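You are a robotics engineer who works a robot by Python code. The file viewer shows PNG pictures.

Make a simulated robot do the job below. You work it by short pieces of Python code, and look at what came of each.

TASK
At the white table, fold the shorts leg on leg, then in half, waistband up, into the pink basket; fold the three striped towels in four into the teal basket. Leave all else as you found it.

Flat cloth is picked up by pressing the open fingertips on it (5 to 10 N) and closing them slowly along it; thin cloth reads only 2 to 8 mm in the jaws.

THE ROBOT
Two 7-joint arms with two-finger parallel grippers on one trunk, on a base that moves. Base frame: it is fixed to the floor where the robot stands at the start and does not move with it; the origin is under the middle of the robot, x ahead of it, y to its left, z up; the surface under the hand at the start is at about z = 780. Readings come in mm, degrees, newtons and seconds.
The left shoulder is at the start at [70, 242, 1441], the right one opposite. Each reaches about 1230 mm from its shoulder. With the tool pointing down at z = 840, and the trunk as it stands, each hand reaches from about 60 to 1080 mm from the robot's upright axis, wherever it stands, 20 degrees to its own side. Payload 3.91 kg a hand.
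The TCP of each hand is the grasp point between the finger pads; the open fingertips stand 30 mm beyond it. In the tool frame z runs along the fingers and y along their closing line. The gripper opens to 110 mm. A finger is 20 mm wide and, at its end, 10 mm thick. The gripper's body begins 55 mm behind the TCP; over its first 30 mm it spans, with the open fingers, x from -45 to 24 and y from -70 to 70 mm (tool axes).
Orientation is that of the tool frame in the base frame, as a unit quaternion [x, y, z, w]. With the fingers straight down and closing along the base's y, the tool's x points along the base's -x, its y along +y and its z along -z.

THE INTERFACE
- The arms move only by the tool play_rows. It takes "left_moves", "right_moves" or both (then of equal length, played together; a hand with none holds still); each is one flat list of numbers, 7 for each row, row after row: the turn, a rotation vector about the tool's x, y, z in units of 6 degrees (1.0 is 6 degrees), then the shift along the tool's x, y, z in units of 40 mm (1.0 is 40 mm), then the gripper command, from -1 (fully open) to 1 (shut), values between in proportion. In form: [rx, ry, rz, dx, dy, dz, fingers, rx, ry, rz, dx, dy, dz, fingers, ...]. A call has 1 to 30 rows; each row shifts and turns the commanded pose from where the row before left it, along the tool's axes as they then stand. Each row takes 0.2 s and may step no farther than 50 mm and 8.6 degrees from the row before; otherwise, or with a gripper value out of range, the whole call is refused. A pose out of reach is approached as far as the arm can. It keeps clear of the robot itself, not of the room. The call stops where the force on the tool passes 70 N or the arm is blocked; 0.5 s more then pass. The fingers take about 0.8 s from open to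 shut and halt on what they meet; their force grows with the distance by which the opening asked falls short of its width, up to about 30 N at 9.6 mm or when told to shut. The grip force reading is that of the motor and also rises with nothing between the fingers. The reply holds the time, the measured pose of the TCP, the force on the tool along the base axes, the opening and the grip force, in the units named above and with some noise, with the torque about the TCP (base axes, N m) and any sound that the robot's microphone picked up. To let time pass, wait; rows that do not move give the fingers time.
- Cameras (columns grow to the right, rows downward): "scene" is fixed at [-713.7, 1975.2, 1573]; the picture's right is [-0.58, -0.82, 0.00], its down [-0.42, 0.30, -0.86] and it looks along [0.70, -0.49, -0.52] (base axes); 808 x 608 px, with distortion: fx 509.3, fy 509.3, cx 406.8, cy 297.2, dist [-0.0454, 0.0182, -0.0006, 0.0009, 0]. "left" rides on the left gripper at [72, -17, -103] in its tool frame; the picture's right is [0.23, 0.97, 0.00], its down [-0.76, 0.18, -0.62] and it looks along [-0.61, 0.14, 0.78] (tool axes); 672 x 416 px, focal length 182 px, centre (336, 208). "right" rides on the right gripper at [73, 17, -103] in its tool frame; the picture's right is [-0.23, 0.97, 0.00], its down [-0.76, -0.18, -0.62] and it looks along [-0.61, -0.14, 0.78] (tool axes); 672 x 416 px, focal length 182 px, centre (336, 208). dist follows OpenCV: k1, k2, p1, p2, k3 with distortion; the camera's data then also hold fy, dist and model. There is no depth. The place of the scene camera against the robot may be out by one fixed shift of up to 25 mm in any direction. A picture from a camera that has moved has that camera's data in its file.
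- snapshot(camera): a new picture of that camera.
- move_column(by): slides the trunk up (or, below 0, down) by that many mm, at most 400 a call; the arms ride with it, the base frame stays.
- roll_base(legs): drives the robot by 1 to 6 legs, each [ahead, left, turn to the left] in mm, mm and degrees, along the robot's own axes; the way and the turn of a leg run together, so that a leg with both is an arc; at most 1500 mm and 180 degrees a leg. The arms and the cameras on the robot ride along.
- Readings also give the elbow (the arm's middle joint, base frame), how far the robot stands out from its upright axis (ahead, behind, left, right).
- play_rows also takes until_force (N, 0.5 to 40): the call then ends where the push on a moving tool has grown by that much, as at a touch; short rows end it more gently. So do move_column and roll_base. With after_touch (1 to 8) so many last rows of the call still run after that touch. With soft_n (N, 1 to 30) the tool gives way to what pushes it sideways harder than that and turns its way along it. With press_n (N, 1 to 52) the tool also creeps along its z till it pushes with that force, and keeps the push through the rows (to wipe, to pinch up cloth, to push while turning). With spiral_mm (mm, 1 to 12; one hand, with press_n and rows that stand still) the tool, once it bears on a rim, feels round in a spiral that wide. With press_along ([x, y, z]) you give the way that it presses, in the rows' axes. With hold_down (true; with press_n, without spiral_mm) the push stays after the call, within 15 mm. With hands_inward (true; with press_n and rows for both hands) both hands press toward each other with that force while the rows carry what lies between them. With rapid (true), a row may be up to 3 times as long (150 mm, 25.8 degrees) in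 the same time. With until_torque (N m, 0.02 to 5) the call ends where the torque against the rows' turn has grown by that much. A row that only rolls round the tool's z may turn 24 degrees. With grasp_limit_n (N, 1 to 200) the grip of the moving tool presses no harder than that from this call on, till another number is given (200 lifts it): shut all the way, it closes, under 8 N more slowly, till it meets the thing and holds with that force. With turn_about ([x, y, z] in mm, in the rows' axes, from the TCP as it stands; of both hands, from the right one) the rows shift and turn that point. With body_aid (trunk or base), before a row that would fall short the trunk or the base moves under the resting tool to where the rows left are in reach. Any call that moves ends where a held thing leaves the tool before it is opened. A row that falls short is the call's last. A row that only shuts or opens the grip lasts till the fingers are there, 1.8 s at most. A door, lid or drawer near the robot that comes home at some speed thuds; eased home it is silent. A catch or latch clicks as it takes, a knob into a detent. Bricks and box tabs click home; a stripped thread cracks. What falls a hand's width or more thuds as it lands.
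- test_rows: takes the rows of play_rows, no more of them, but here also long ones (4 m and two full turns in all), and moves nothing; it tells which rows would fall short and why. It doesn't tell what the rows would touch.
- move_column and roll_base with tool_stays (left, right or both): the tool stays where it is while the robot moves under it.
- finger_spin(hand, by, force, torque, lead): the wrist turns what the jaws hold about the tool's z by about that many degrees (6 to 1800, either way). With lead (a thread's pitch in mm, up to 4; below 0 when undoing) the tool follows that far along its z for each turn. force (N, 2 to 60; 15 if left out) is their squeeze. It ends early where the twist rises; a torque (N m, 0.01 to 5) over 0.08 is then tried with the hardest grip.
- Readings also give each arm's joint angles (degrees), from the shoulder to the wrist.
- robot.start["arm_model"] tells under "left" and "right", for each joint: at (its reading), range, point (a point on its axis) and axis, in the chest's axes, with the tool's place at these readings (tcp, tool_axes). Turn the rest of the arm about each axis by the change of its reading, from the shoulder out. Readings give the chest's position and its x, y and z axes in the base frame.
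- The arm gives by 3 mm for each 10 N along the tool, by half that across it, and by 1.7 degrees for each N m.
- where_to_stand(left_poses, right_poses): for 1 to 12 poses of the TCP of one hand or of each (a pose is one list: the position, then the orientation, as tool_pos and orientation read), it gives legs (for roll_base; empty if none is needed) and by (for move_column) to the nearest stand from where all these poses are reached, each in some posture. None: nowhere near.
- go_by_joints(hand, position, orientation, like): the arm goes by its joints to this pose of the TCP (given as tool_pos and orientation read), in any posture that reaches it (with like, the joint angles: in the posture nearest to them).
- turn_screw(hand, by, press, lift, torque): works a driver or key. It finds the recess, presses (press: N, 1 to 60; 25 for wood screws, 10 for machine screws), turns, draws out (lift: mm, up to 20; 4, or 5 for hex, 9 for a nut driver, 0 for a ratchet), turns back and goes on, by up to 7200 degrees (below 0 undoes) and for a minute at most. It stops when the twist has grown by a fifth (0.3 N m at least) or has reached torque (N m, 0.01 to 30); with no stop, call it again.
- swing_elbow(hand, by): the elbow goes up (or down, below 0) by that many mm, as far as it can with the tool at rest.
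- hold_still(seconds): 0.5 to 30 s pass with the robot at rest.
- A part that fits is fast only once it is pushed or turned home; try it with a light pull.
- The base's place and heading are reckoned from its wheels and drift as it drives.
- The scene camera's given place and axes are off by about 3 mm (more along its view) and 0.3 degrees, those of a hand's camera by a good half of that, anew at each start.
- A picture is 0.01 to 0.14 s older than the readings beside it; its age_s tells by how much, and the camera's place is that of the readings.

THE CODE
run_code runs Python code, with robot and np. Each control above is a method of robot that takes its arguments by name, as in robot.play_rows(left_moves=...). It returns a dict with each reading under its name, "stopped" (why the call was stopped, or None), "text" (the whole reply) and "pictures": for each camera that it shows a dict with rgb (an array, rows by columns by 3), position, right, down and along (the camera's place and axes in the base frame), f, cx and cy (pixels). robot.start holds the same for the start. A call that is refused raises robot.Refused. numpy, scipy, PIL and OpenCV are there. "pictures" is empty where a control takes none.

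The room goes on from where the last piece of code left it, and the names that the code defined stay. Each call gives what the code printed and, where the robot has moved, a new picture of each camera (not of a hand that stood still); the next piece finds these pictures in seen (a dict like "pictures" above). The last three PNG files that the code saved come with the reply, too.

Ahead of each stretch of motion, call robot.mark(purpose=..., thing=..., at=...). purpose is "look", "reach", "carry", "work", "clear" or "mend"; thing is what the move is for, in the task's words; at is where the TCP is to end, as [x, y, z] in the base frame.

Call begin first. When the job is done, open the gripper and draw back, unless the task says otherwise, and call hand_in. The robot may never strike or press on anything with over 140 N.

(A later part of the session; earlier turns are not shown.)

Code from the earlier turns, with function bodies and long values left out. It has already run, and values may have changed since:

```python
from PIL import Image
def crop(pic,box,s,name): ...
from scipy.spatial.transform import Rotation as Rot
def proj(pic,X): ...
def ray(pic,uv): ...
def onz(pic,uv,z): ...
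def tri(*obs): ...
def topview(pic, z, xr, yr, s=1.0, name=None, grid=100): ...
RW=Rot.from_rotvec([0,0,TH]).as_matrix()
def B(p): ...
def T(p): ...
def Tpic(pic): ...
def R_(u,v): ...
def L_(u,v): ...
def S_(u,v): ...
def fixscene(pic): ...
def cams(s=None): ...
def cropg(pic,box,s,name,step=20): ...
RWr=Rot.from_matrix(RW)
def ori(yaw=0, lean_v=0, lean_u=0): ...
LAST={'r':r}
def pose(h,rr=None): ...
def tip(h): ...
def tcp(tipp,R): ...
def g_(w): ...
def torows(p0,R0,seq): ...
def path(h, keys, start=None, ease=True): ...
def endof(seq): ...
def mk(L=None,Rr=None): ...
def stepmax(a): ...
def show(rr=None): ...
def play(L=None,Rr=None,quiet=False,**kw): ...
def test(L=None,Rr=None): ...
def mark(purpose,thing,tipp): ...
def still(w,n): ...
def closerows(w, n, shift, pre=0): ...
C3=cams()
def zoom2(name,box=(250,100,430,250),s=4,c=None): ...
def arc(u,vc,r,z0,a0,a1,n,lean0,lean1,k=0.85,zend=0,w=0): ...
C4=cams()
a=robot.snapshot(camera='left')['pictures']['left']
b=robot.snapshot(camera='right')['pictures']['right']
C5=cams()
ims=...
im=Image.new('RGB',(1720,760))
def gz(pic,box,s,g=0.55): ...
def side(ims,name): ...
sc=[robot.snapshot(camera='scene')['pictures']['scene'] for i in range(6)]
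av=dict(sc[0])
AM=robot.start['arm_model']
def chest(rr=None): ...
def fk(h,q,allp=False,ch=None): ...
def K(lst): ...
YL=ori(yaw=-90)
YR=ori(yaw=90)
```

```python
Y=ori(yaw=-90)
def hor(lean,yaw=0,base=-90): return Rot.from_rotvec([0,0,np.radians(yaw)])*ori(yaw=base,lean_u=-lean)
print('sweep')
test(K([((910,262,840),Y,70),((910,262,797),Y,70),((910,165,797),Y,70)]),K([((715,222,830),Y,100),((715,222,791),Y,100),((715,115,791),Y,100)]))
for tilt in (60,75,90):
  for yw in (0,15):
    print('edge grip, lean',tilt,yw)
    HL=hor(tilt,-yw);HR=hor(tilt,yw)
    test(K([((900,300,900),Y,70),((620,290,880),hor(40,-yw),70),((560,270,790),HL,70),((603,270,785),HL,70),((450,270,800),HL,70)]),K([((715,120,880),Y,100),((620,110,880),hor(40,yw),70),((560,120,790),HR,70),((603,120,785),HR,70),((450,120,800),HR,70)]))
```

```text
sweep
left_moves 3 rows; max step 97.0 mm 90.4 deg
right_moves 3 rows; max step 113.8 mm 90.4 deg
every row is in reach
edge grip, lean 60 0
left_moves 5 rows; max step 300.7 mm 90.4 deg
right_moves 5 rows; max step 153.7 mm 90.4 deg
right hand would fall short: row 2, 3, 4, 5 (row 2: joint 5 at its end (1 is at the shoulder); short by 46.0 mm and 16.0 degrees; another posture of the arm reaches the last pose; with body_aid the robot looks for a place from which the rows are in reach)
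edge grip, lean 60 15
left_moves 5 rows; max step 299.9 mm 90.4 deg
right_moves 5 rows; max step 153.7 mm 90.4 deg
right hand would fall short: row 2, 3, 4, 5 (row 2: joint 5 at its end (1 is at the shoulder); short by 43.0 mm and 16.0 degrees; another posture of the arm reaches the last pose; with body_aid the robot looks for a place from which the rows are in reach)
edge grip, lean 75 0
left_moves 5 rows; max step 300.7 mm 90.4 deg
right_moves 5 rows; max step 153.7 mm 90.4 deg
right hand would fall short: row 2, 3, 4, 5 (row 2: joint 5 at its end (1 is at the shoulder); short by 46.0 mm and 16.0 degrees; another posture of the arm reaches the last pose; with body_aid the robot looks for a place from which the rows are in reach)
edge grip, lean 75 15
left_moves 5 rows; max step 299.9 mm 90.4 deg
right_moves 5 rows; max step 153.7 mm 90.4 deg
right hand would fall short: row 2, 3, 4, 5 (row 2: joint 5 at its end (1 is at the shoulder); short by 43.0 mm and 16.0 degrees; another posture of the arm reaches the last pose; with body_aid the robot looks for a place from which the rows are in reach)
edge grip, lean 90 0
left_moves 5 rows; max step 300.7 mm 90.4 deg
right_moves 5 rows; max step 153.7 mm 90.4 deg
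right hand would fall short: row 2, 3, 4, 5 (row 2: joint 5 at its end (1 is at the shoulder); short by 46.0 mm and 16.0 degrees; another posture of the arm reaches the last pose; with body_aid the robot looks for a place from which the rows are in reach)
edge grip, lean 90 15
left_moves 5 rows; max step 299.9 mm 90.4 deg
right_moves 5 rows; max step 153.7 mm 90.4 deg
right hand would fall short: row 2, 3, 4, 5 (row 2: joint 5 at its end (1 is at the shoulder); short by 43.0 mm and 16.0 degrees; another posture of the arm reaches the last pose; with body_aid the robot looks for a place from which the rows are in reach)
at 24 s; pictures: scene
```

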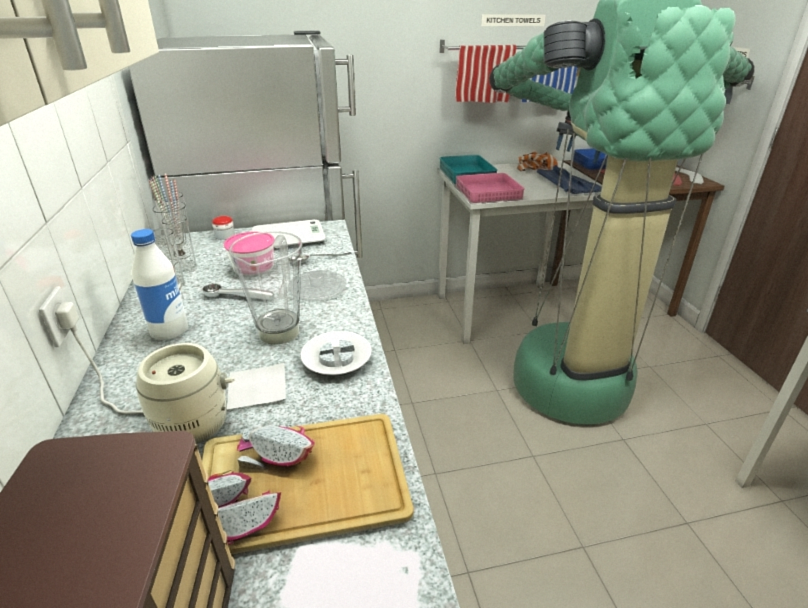

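```python
from scipy.optimize import least_squares
def ik(h,tipp,R,q0,wq=0.15,ch=None):
    m=AM[h];lo=np.array([x[0] for x in m['range']])+1;hi=np.array([x[1] for x in m['range']])-1
    p=tcp(tipp,R);q0=np.clip(np.array(q0,float),lo+.1,hi-.1)
    def f(q):
        P_,Rm=fk(h,q,ch=ch)
        return np.concatenate([P_-p,np.degrees((Rot.from_matrix(Rm)*R.inv()).as_rotvec())*3,wq*(q-q0)*np.array([1,1,1,1,.2,.2,.2])])
    s=least_squares(f,q0,bounds=(lo,hi));return s.x,np.linalg.norm(s.fun[:6])
q,e=ik('right',(715,222,885),YR,[65,55,-106,125,58,-60,-16]);print(q.round(),e)
def gbj(h,tipp,R,like):
    rr=robot.go_by_joints(hand=h,position=[float(x) for x in B(tcp(tipp,R))],orientation=[float(x) for x in (RWr*R).as_quat()],like=[float(x) for x in like]);LAST['r']=rr;show();return rr
# look at the joint-space way first
q0=np.array(LAST['r']['right_joint angles'])
for s in np.linspace(0,1,6):
    P_,Rm=fk('right',q0+(q-q0)*s);print((P_+Rm[:,2]*30).round(),(P_+Rm@[90,0,-103]).round())
mark('mend','shorts',(715,222,885))
r=gbj('right',(715,222,885),YR,q)
```

```text
[  65.   49. -105.  124.   56.  -73.   -7.] 0.029030614295555115
[681. 142. 906.] [ 589.  119. 1036.]
[649. 280. 965.] [ 612.  226. 1112.]
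[ 714.  354. 1035.] [ 720.  261. 1165.]
[ 806.  345. 1021.] [ 818.  221. 1123.]
[817. 287. 937.] [ 807.  161. 1037.]
[715. 222. 885.] [ 715.  132. 1018.]
t 29.7 stopped: None
left tip [940.3 205.  900.3] z [-0.    0.17 -0.98] y [0.   0.98 0.17] F [-0.2 -0.3  0.1] w 51.0 gf 0.0 elbow [ 786.  626. 1275.] j [  73.    3. -102.   77.   73.  -83.   77.]
right tip [714.2 221.7 884.7] z [-0.  0. -1.] y [-1.  0.  0.] F [ 0.  -0.3  0.3] w 51.0 gf 0.1 elbow [ 616. -243. 1266.] j [  63.   50. -103.  126.   55.  -74.   -6.]
['trunk travel left (down, up): [-886.0, 54.0]']
at 30 s; pictures: scene, right
```

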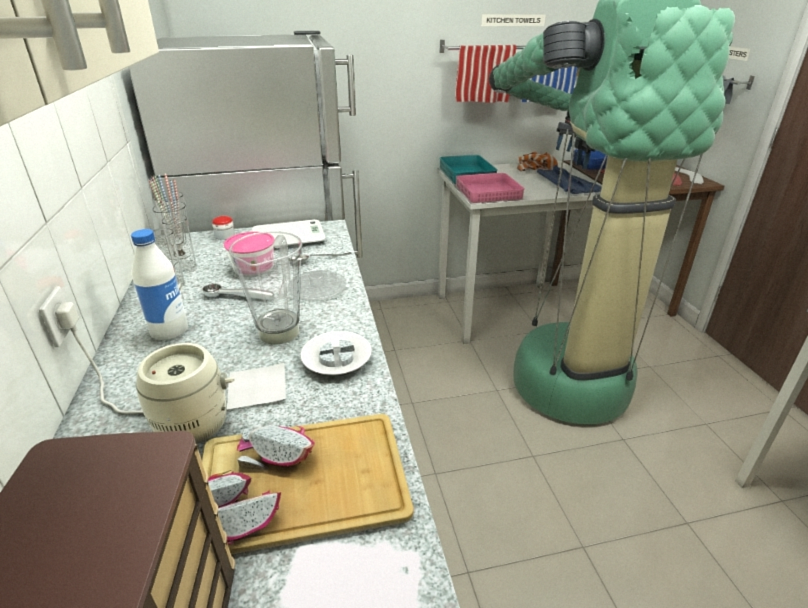

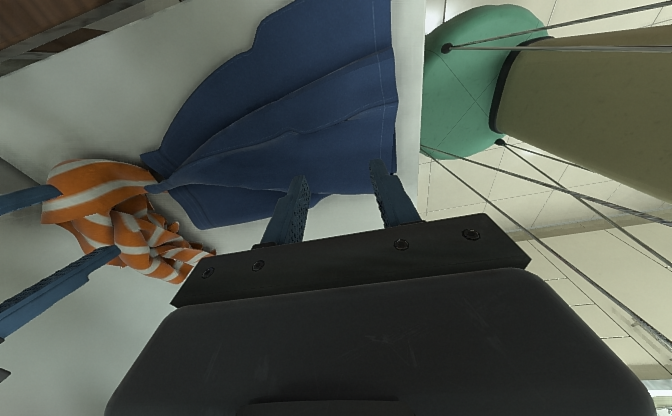

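```python
C6=cams()
def gam(im,g=0.65): return im.point(lambda x:int(255*(x/255)**g))
ims=[gam(topview(c,800,(620,1000),(80,340),2.0,None,50)) for c in (C5['right'],C6['right'],C5['left'])]
side(ims,'a.png')
gz(C6['right'],(120,0,420,240),5,0.6).save('b.png')
print([c['position'].round() for c in (C5['right'],C6['right'],C5['left'])])
```

```text
[array([ 617.,  135., 1034.]), array([ 698.,  149., 1018.]), array([ 867.,  164., 1029.])]
at 30 s; pictures: a.png, b.png
```

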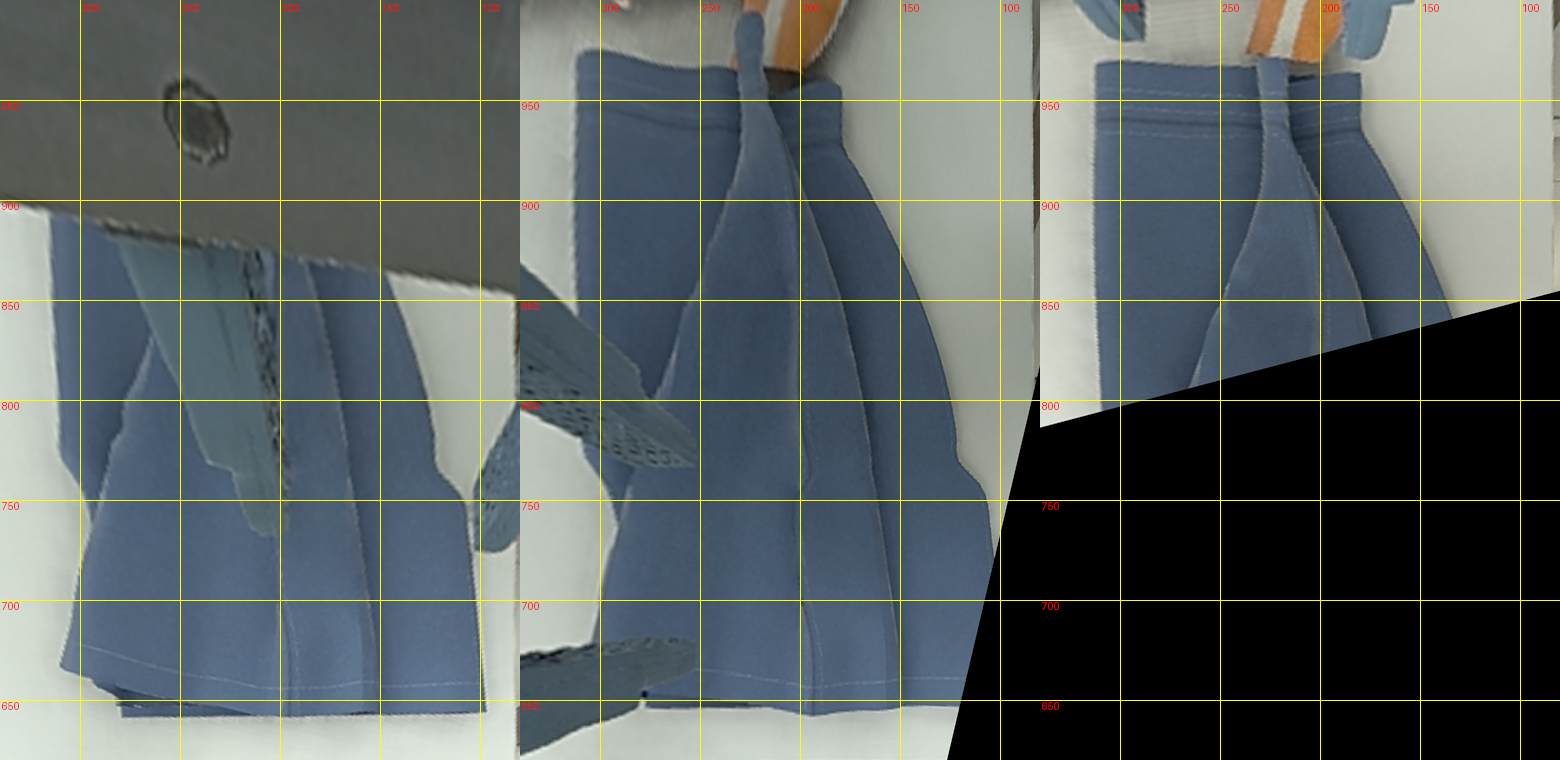

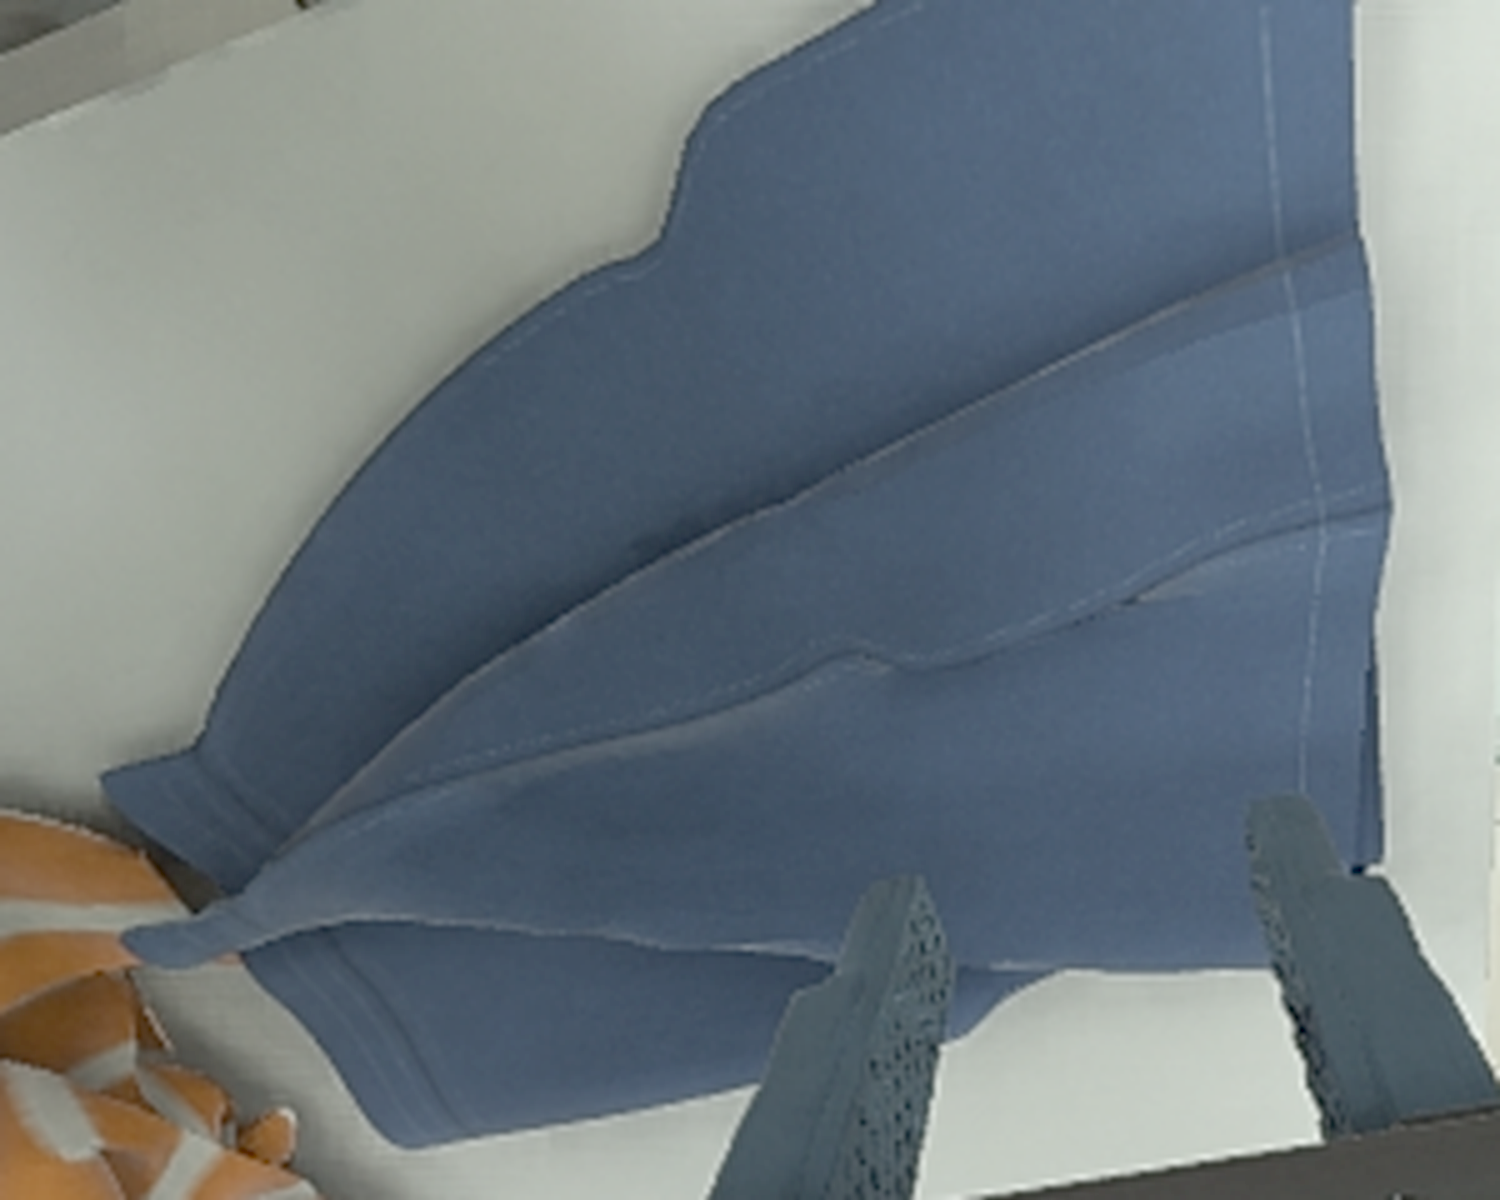

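```python
La=path('left',[(9,(912,260,860),ori(yaw=-68),66),(15,(905,262,800),YL,70)])
Ra=path('right',[(9,(712,222,830),YR,76),(15,(710,222,793),YR,80)])
stepmax(mk(La,Ra))
mark('mend','shorts',(710,170,792))
try:
    r=play(La,Ra)
    La=path('left',[(6,(905,215,800),YL,70)])
    Ra=path('right',[(6,(710,175,792),YR,80)])
    r=play(La,Ra)
except robot.Refused as e: print(e)
```

```text
left_moves 15 rows; max step 13.6 mm 10.3 deg
right_moves 15 rows; max step 8.1 mm 0.0 deg
row 5 steps farther than a row can; nothing moved
at 30 s; pictures: scene
```

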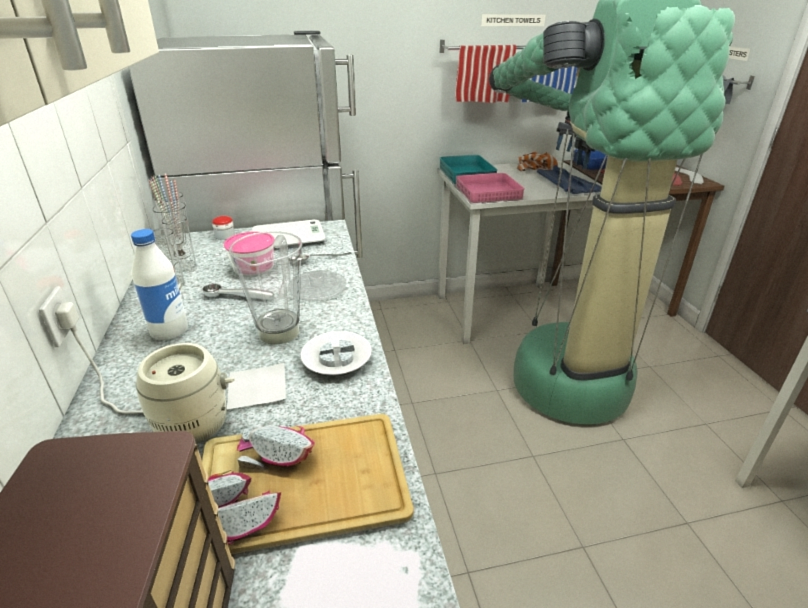

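```python
def plan(L=None,Rr=None,vmax=44,wmax=8.2,nmin=None):
    # keys (time in rows, tip, ori, opening); stretched evenly till every step is within limits
    Tn=(L or Rr)[-1][0]; n=int(nmin or round(Tn))
    while True:
        f=n/Tn;out={}
        for h,k in (('left',L),('right',Rr)):
            out[h]=None if k is None else path(h,[(x[0]*f,)+tuple(x[1:]) for x in k])
        a=mk(out['left'],out['right']);ok=True
        for v in a.values():
            m=np.array(v).reshape(-1,7)
            if np.linalg.norm(m[:,3:6],axis=1).max()*40>vmax or np.linalg.norm(m[:,:3],axis=1).max()*6>wmax: ok=False
        if ok: return out['left'],out['right']
        n+=1
def go(L=None,Rr=None,vmax=44,wmax=8.2,check=True,quiet=False,**kw):
    La,Ra=plan(L,Rr,vmax,wmax);n=len(La or Ra)
    parts=int(np.ceil(n/30));sz=int(np.ceil(n/parts))
    if check:
        k=int(np.ceil(n/30));idx=list(range(n-1,-1,-k))[::-1]
        t=robot.test_rows(**mk(La and [La[i] for i in idx],Ra and [Ra[i] for i in idx]))['text']
        if 'every row is in reach' not in t: print('NOT RUN:',t);raise RuntimeError(t)
    for i in range(parts):
        rr=play(La and La[i*sz:(i+1)*sz],Ra and Ra[i*sz:(i+1)*sz],quiet=quiet or i<parts-1,**kw)
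        if rr['stopped']: break
    return rr
mark('mend','shorts',(710,170,792))
r=go([(10,(912,260,860),ori(yaw=-62),66),(15,(905,262,800),YL,70)],[(10,(712,222,830),YR,76),(15,(710,222,793),YR,80)])
r=go([(6,(905,215,800),YL,70)],[(6,(710,175,792),YR,80)])
```

```text
t 33.4 stopped: None
left tip [904.9 261.3 798.9] z [-0.  0. -1.] y [ 1.  0. -0.] F [-0.4  0.1 -0.2] w 69.0 gf 0.1 elbow [ 775.  693. 1254.] j [  71.   10. -112.   82.   73.  -64.  -11.]
right tip [710.1 221.3 793.1] z [-0.  0. -1.] y [-1. -0.  0.] F [-0.2  0.   0.3] w 79.2 gf 0.1 elbow [ 614. -225. 1224.] j [  58.   47. -106.  118.   49.  -69.   -7.]
["left joints allow a turn about the tool's z of: [160.0, -220.0]", "right joints allow a turn about the tool's z of: [260.0, -180.0]", 'trunk travel left (down, up): [-886.0, 54.0]']
t 35.1 stopped: None
left tip [905.  215.7 801. ] z [ 0. -0. -1.] y [1. 0. 0.] F [-0.2  0.2  0. ] w 69.0 gf 0.1 elbow [ 776.  653. 1249.] j [  71.    5. -111.   79.   73.  -64.  -10.]
right tip [710.4 175.3 792.1] z [-0.  0. -1.] y [-1. -0.  0.] F [-0.3  0.7  0.9] w 79.2 gf 0.0 elbow [ 588. -255. 1241.] j [  58.   52. -106.  118.   50.  -66.  -11.]
["left joints allow a turn about the tool's z of: [160.0, -220.0]", "right joints allow a turn about the tool's z of: [260.0, -180.0]", 'trunk travel left (down, up): [-886.0, 54.0]']
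at 35 s; pictures: scene, right, left
```

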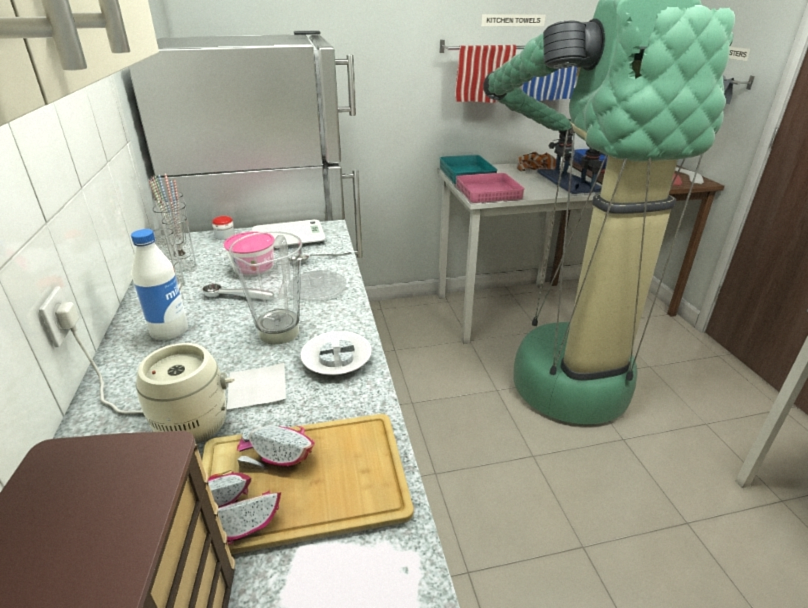

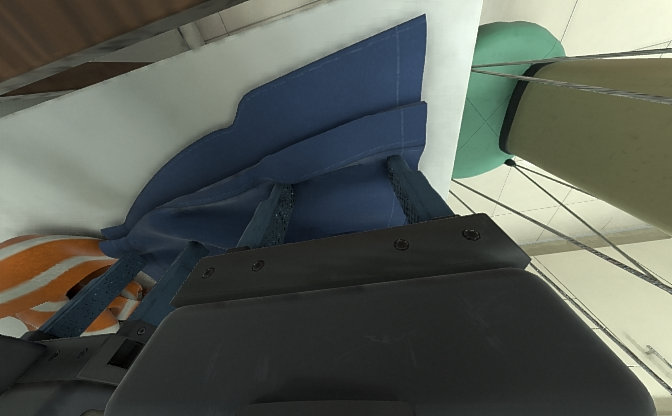

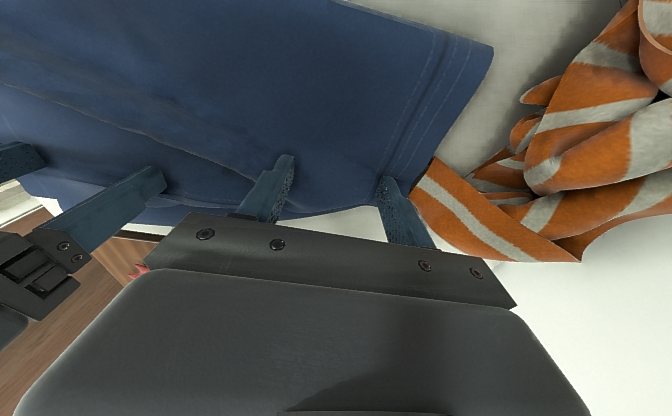

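```python
C7=cams()
side([gam(topview(C7['right'],792,(600,1000),(50,350),2.2,None,50)),gam(topview(C7['left'],792,(600,1000),(50,350),2.2,None,50))],'a.png')
gz(C7['right'],(80,0,450,280),4,0.6).save('b.png')
```

```text
at 35 s; pictures: a.png, b.png
```

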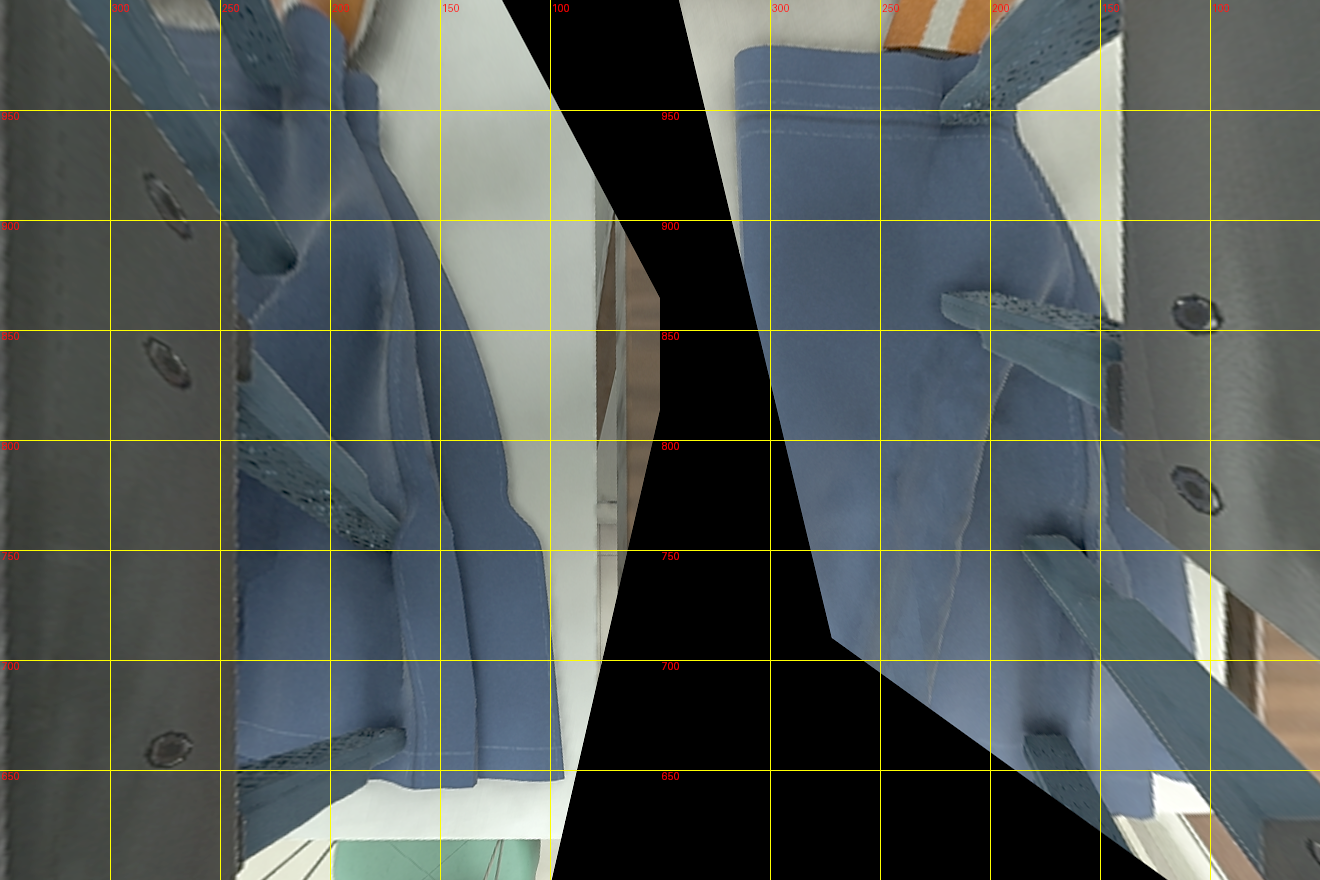

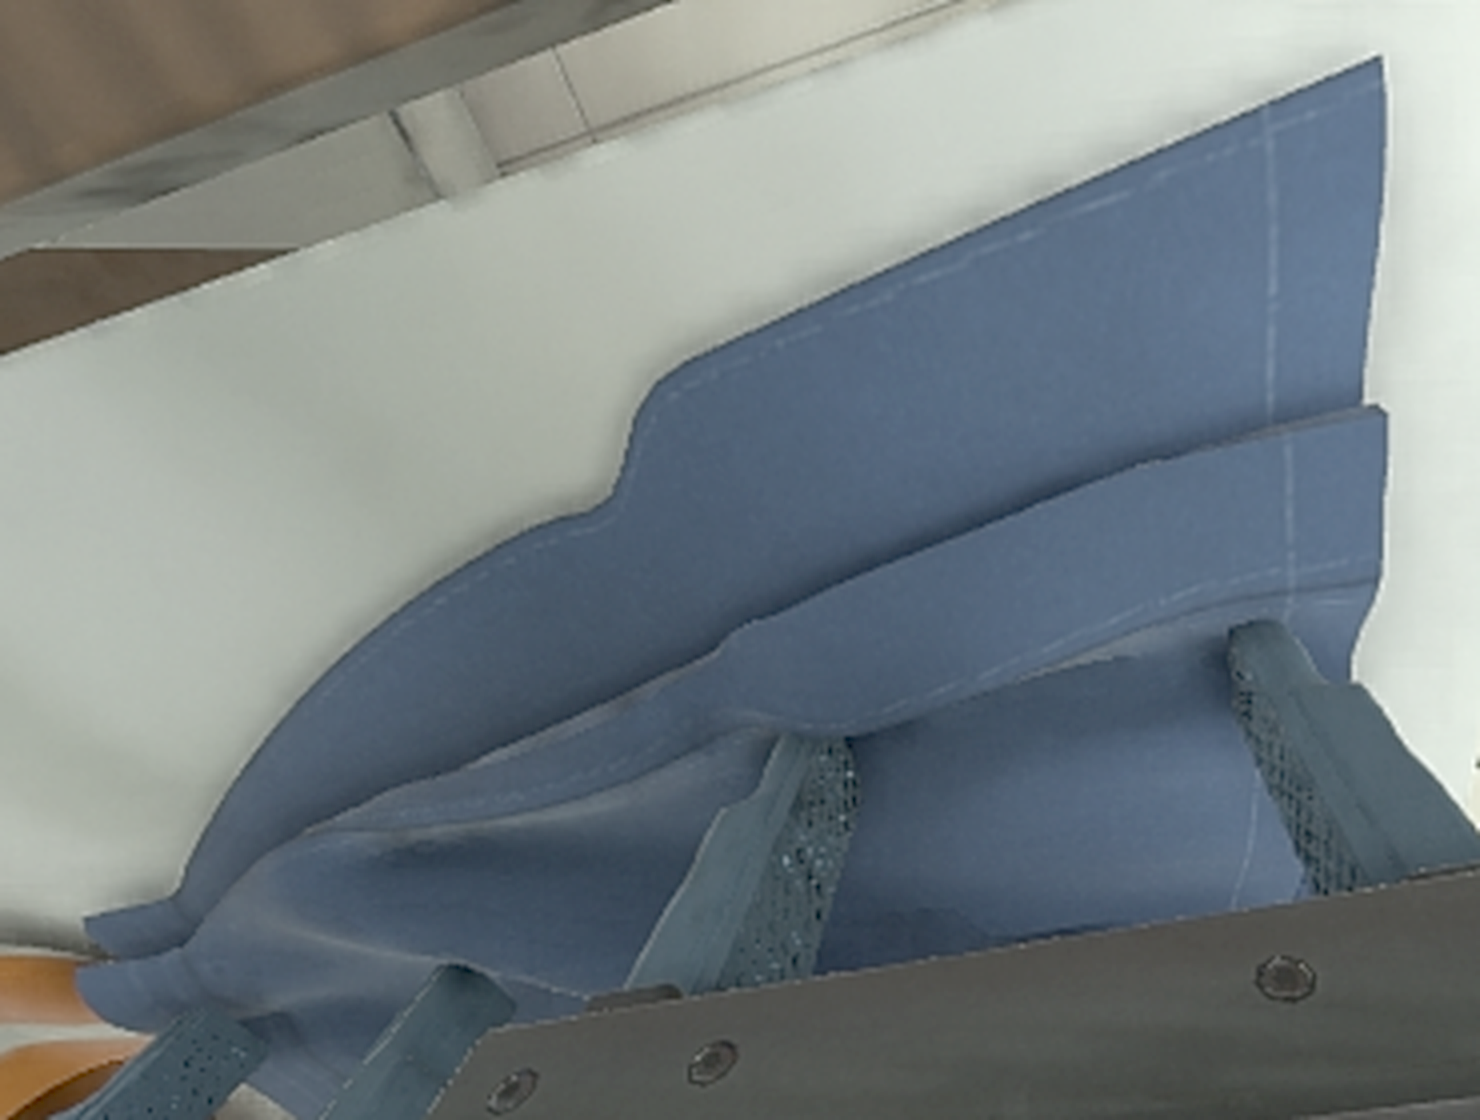

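```python
mark('mend','shorts',(710,110,792))
r=go([(7,(905,178,797),YL,70),(11,(905,176,835),YL,70)],[(7,(710,111,791),YR,80),(11,(710,108,830),YR,80)])
C8=cams()
side([gam(topview(C8['right'],792,(600,1000),(50,350),2.2,None,50)),gam(topview(C8['left'],792,(600,1000),(50,350),2.2,None,50))],'a.png')
gz(C8['right'],(80,40,450,280),4,0.6).save('b.png')
```

```text
t 37.7 stopped: None
left tip [904.9 175.4 834.6] z [ 0.  0. -1.] y [ 1. -0.  0.] F [-0.2 -0.3 -0.1] w 69.0 gf 0.0 elbow [ 782.  623. 1263.] j [  72.    2. -109.   78.   75.  -67.  -10.]
right tip [709.9 108.4 830.2] z [-0.  0. -1.] y [-1. -0.  0.] F [0.  0.2 0.2] w 79.2 gf 0.1 elbow [ 544. -304. 1286.] j [  61.   60. -106.  122.   52.  -65.  -17.]
["left joints allow a turn about the tool's z of: [160.0, -190.0]", "right joints allow a turn about the tool's z of: [200.0, -170.0]", 'trunk travel left (down, up): [-886.0, 54.0]']
at 38 s; pictures: scene, right, left, a.png, b.png
```

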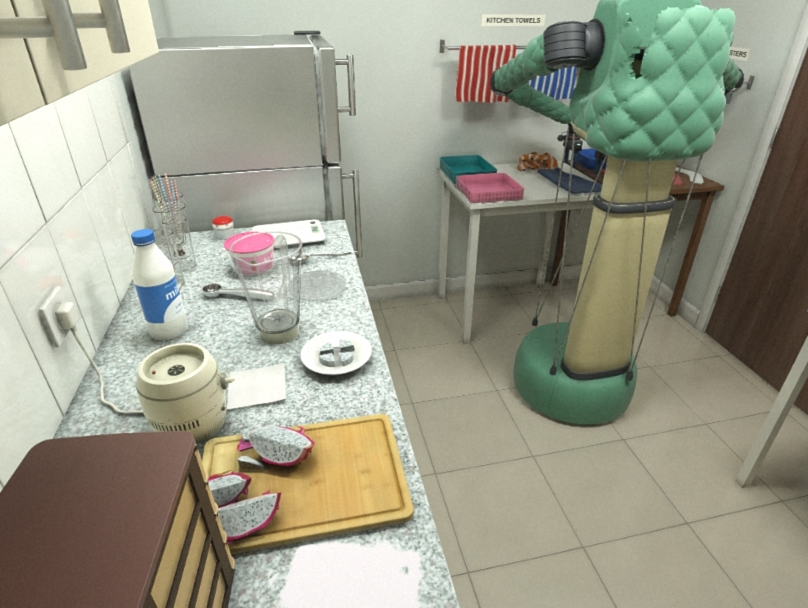

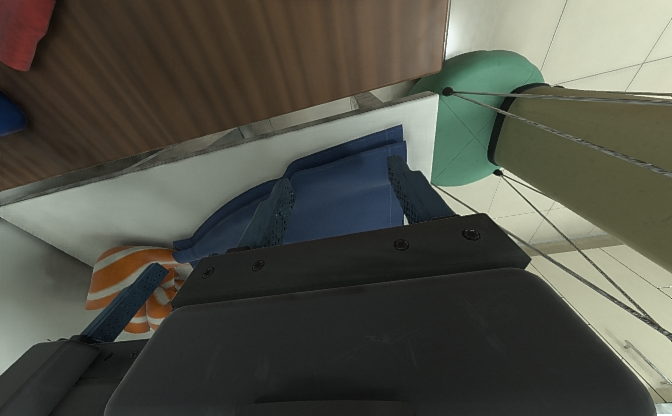

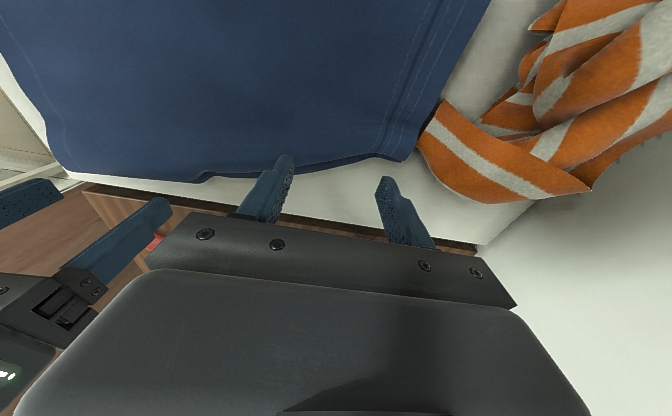

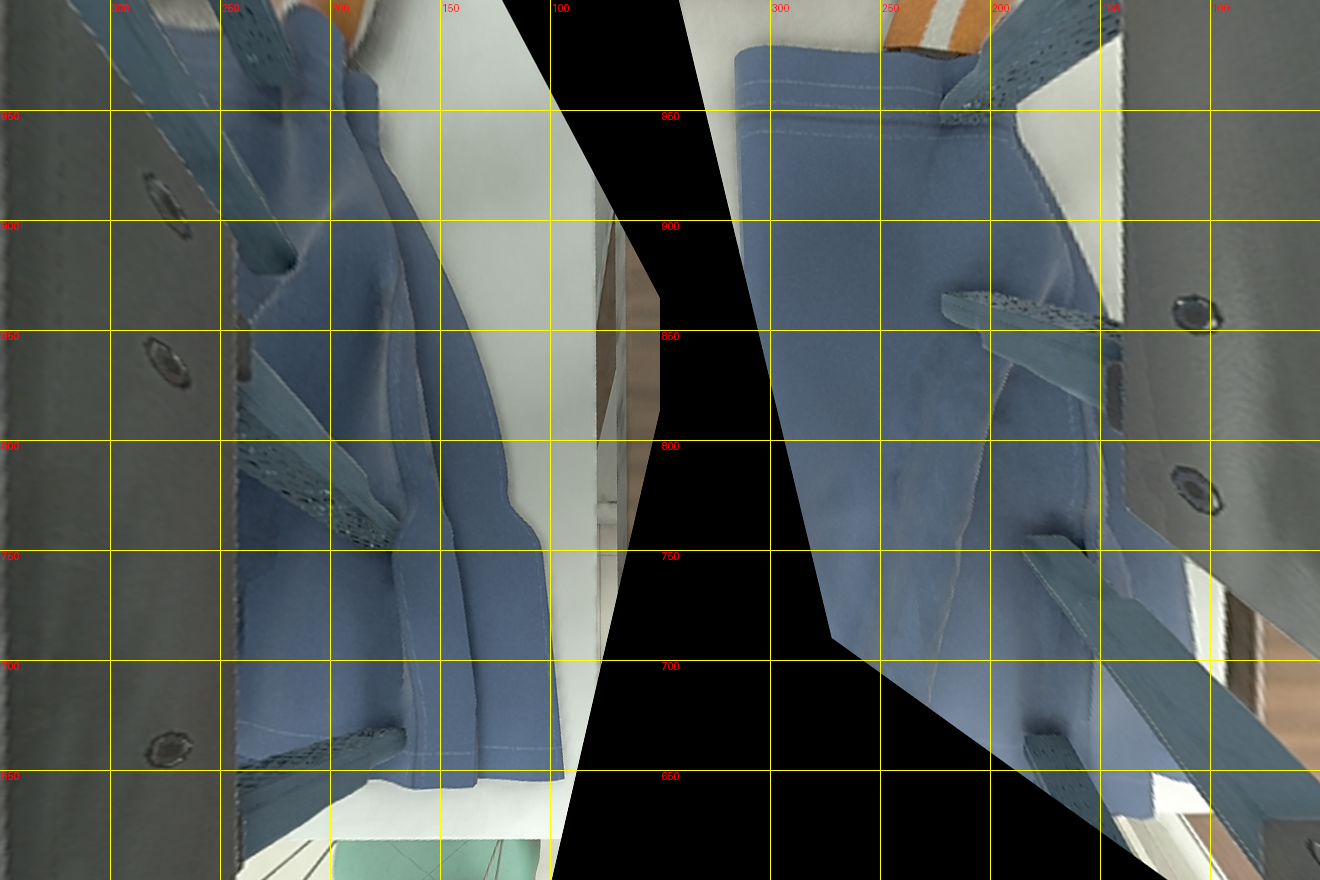

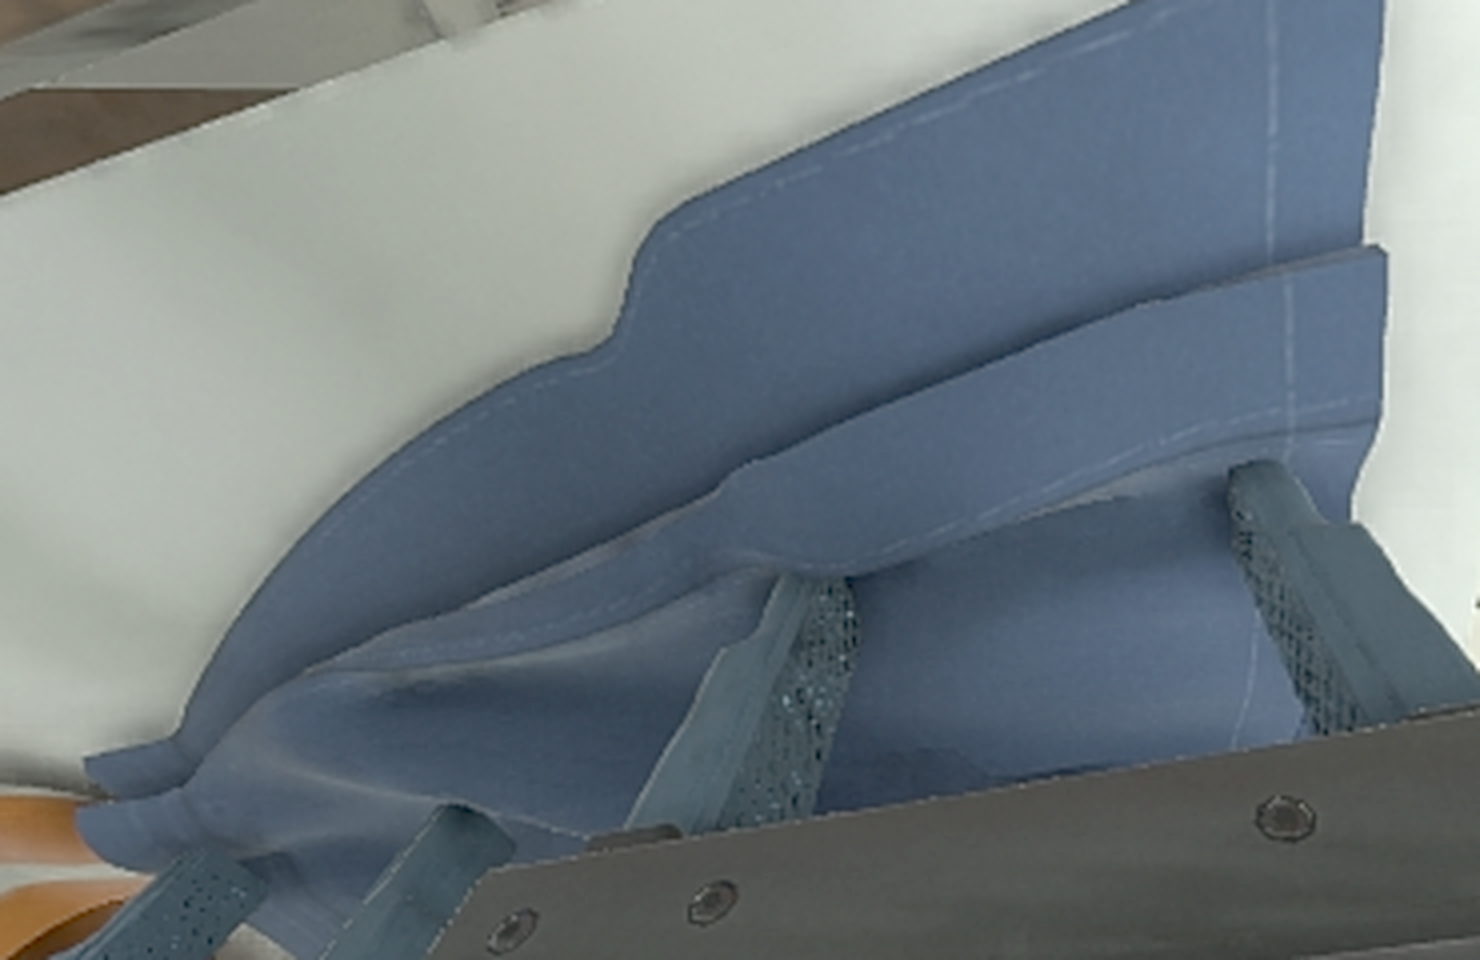

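```python
def snap(which=('left','right','scene')):
    return cams({k:robot.snapshot(camera=k)['pictures'][k] for k in which})
C8=cams()
side([gam(topview(C8['right'],790,(600,1000),(50,350),2.2,None,50)),gam(topview(C8['left'],794,(600,1000),(50,350),2.2,None,50))],'a.png')
gz(C8['right'],(160,100,450,280),5,0.6).save('b.png')
```

```text
at 38 s; pictures: a.png, b.png
```

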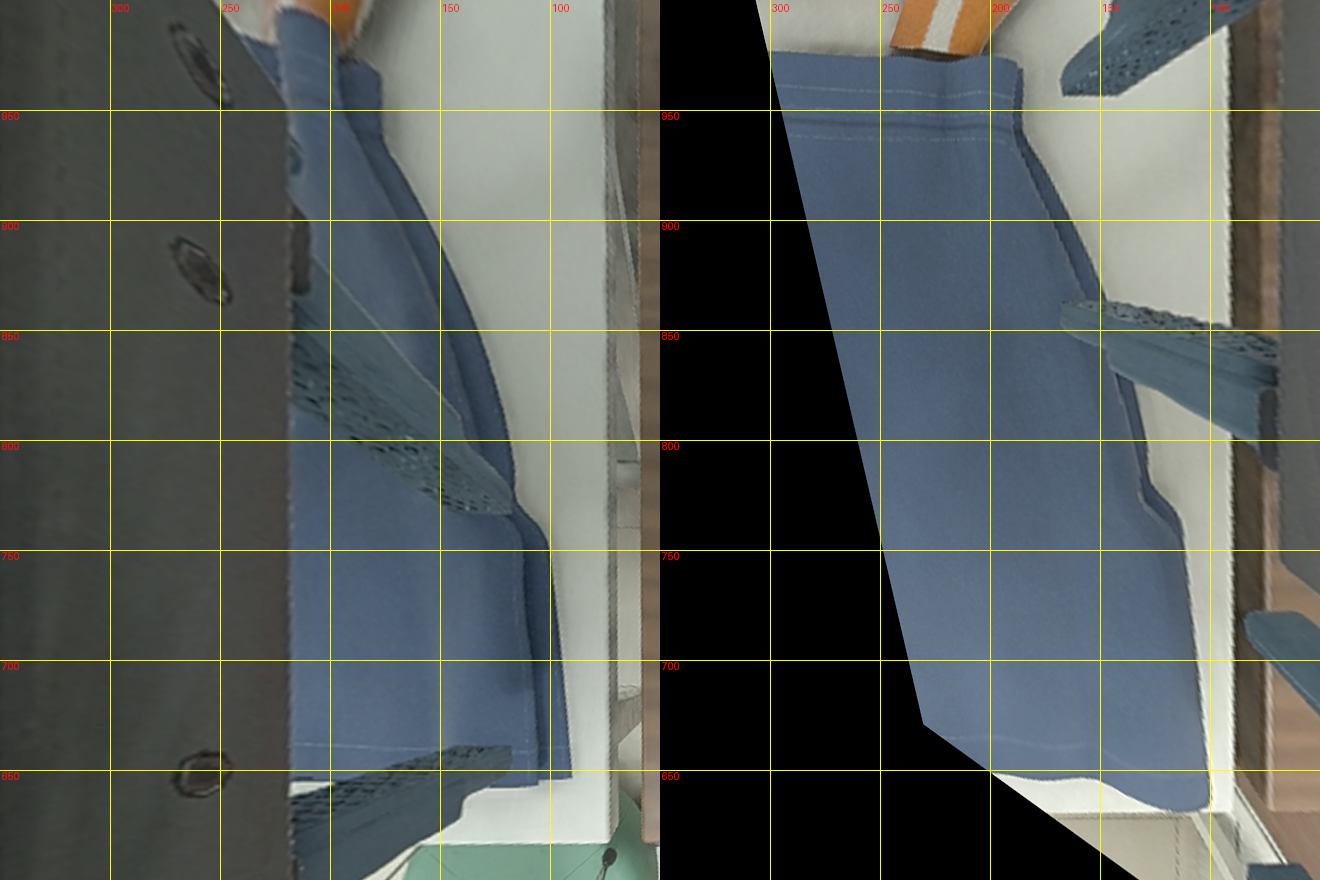

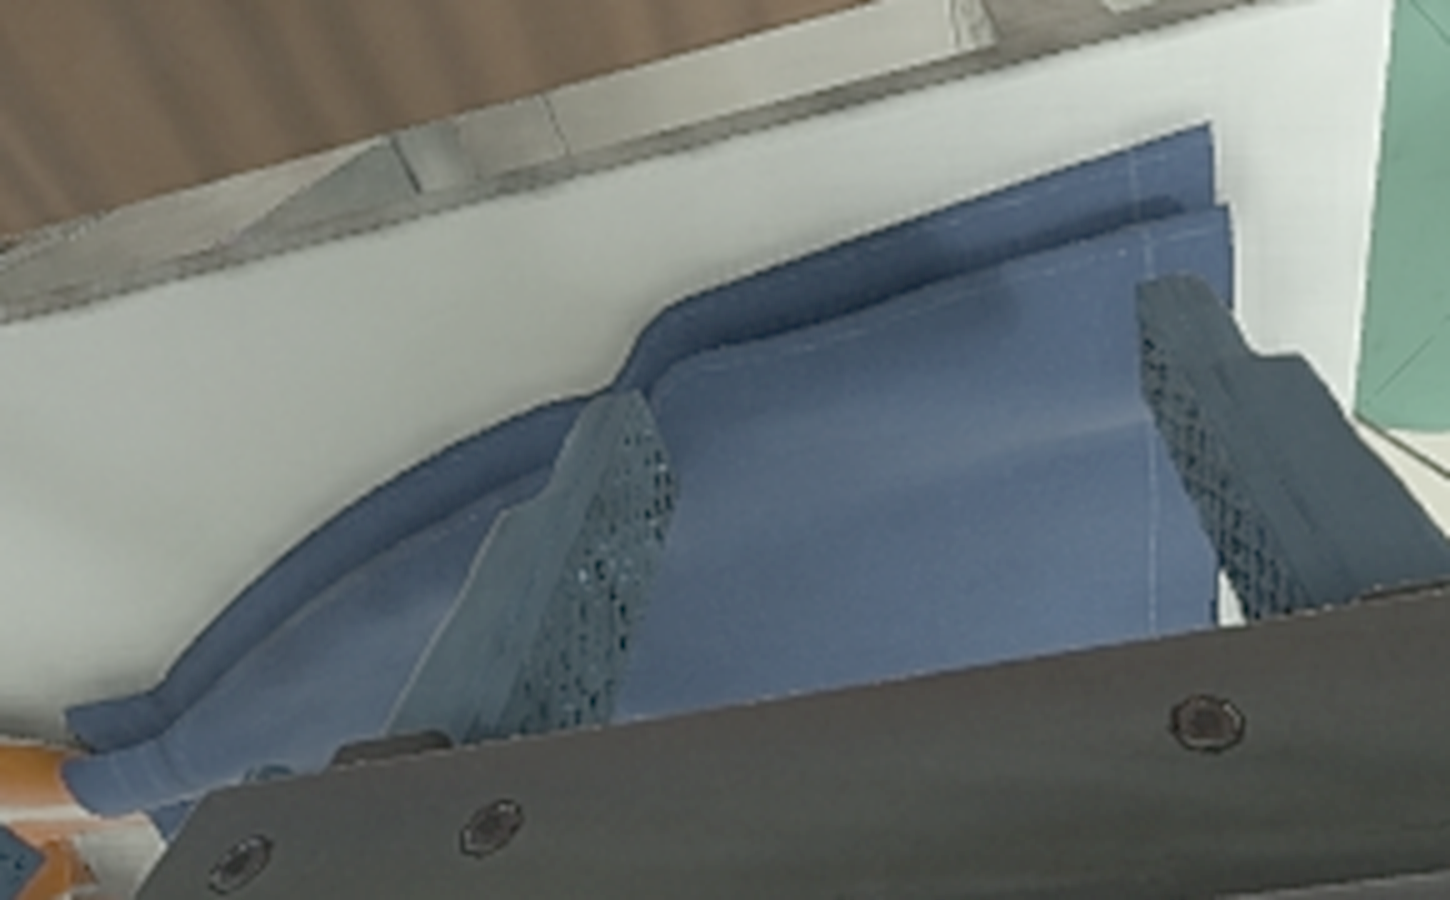

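```python
DL=ori(yaw=-90,lean_v=12);DR=ori(yaw=90,lean_v=-12)
mark('reach','shorts',(748,205,788))
r=go([(6,(775,268,830),DL,76),(10,(748,272,790),DL,80)],[(6,(742,136,820),DR,80),(10,(748,140,790),DR,80)])
def incs(h,dvec,n,w,pre=0,post=0):
    R=pose(h)[1];d=R.inv().apply(np.asarray(dvec,float))/40
    s=np.arange(n+1)/n;s=0.4*s+0.6*(0.5-0.5*np.cos(np.pi*s));ds=np.diff(s)
    out=still(w,pre)
    for x in ds: out+=[0,0,0]+[float(y) for y in d*x]+[g_(w)]
    return out+still(w,post)
mark('work','shorts',(677,205,786))
r=robot.play_rows(left_moves=incs('left',(-71,0,0),8,80,pre=4),right_moves=incs('right',(-71,0,0),8,80,pre=4),press_n=3.5);LAST['r']=r;show()
C9=snap()
side([gam(topview(C9['left'],790,(530,950),(50,400),2.0,None,50)),gam(topview(C9['right'],790,(530,950),(50,400),2.0,None,50))],'a.png')
```

```text
t 40.5 stopped: None
left tip [748.  272.5 790.4] z [-0.   -0.21 -0.98] y [ 1. -0.  0.] F [-0.3 -0.1 -0.1] w 78.9 gf 0.0 elbow [ 743.  776. 1221.] j [  67.   18. -114.  103.   58.  -55.    5.]
right tip [748.3 139.5 790.3] z [ 0.    0.2  -0.98] y [-1.  0. -0.] F [-0.6 -0.   0.5] w 79.2 gf 0.1 elbow [ 554. -292. 1267.] j [  59.   58. -104.  114.   59.  -51.  -24.]
["left joints allow a turn about the tool's z of: [200.0, -230.0]", "right joints allow a turn about the tool's z of: [210.0, -160.0]", 'trunk travel left (down, up): [-886.0, 54.0]']
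t 43.3 stopped: None
left tip [676.8 271.2 786.2] z [ 0.   -0.21 -0.98] y [ 1. -0.  0.] F [ 1.  -0.3  3. ] w 78.9 gf 0.0 elbow [ 729.  780. 1194.] j [  64.   19. -114.  109.   50.  -58.   12.]
right tip [677.9 140.9 786.1] z [ 0.    0.2  -0.98] y [-1.  0. -0.] F [0.9 0.2 3.5] w 78.9 gf 0.1 elbow [ 522. -307. 1260.] j [  54.   61. -105.  120.   51.  -51.  -18.]
["left joints allow a turn about the tool's z of: [220.0, -230.0]", "right joints allow a turn about the tool's z of: [260.0, -180.0]", 'trunk travel left (down, up): [-886.0, 54.0]']
at 44 s; pictures: scene, right, left, a.png
```

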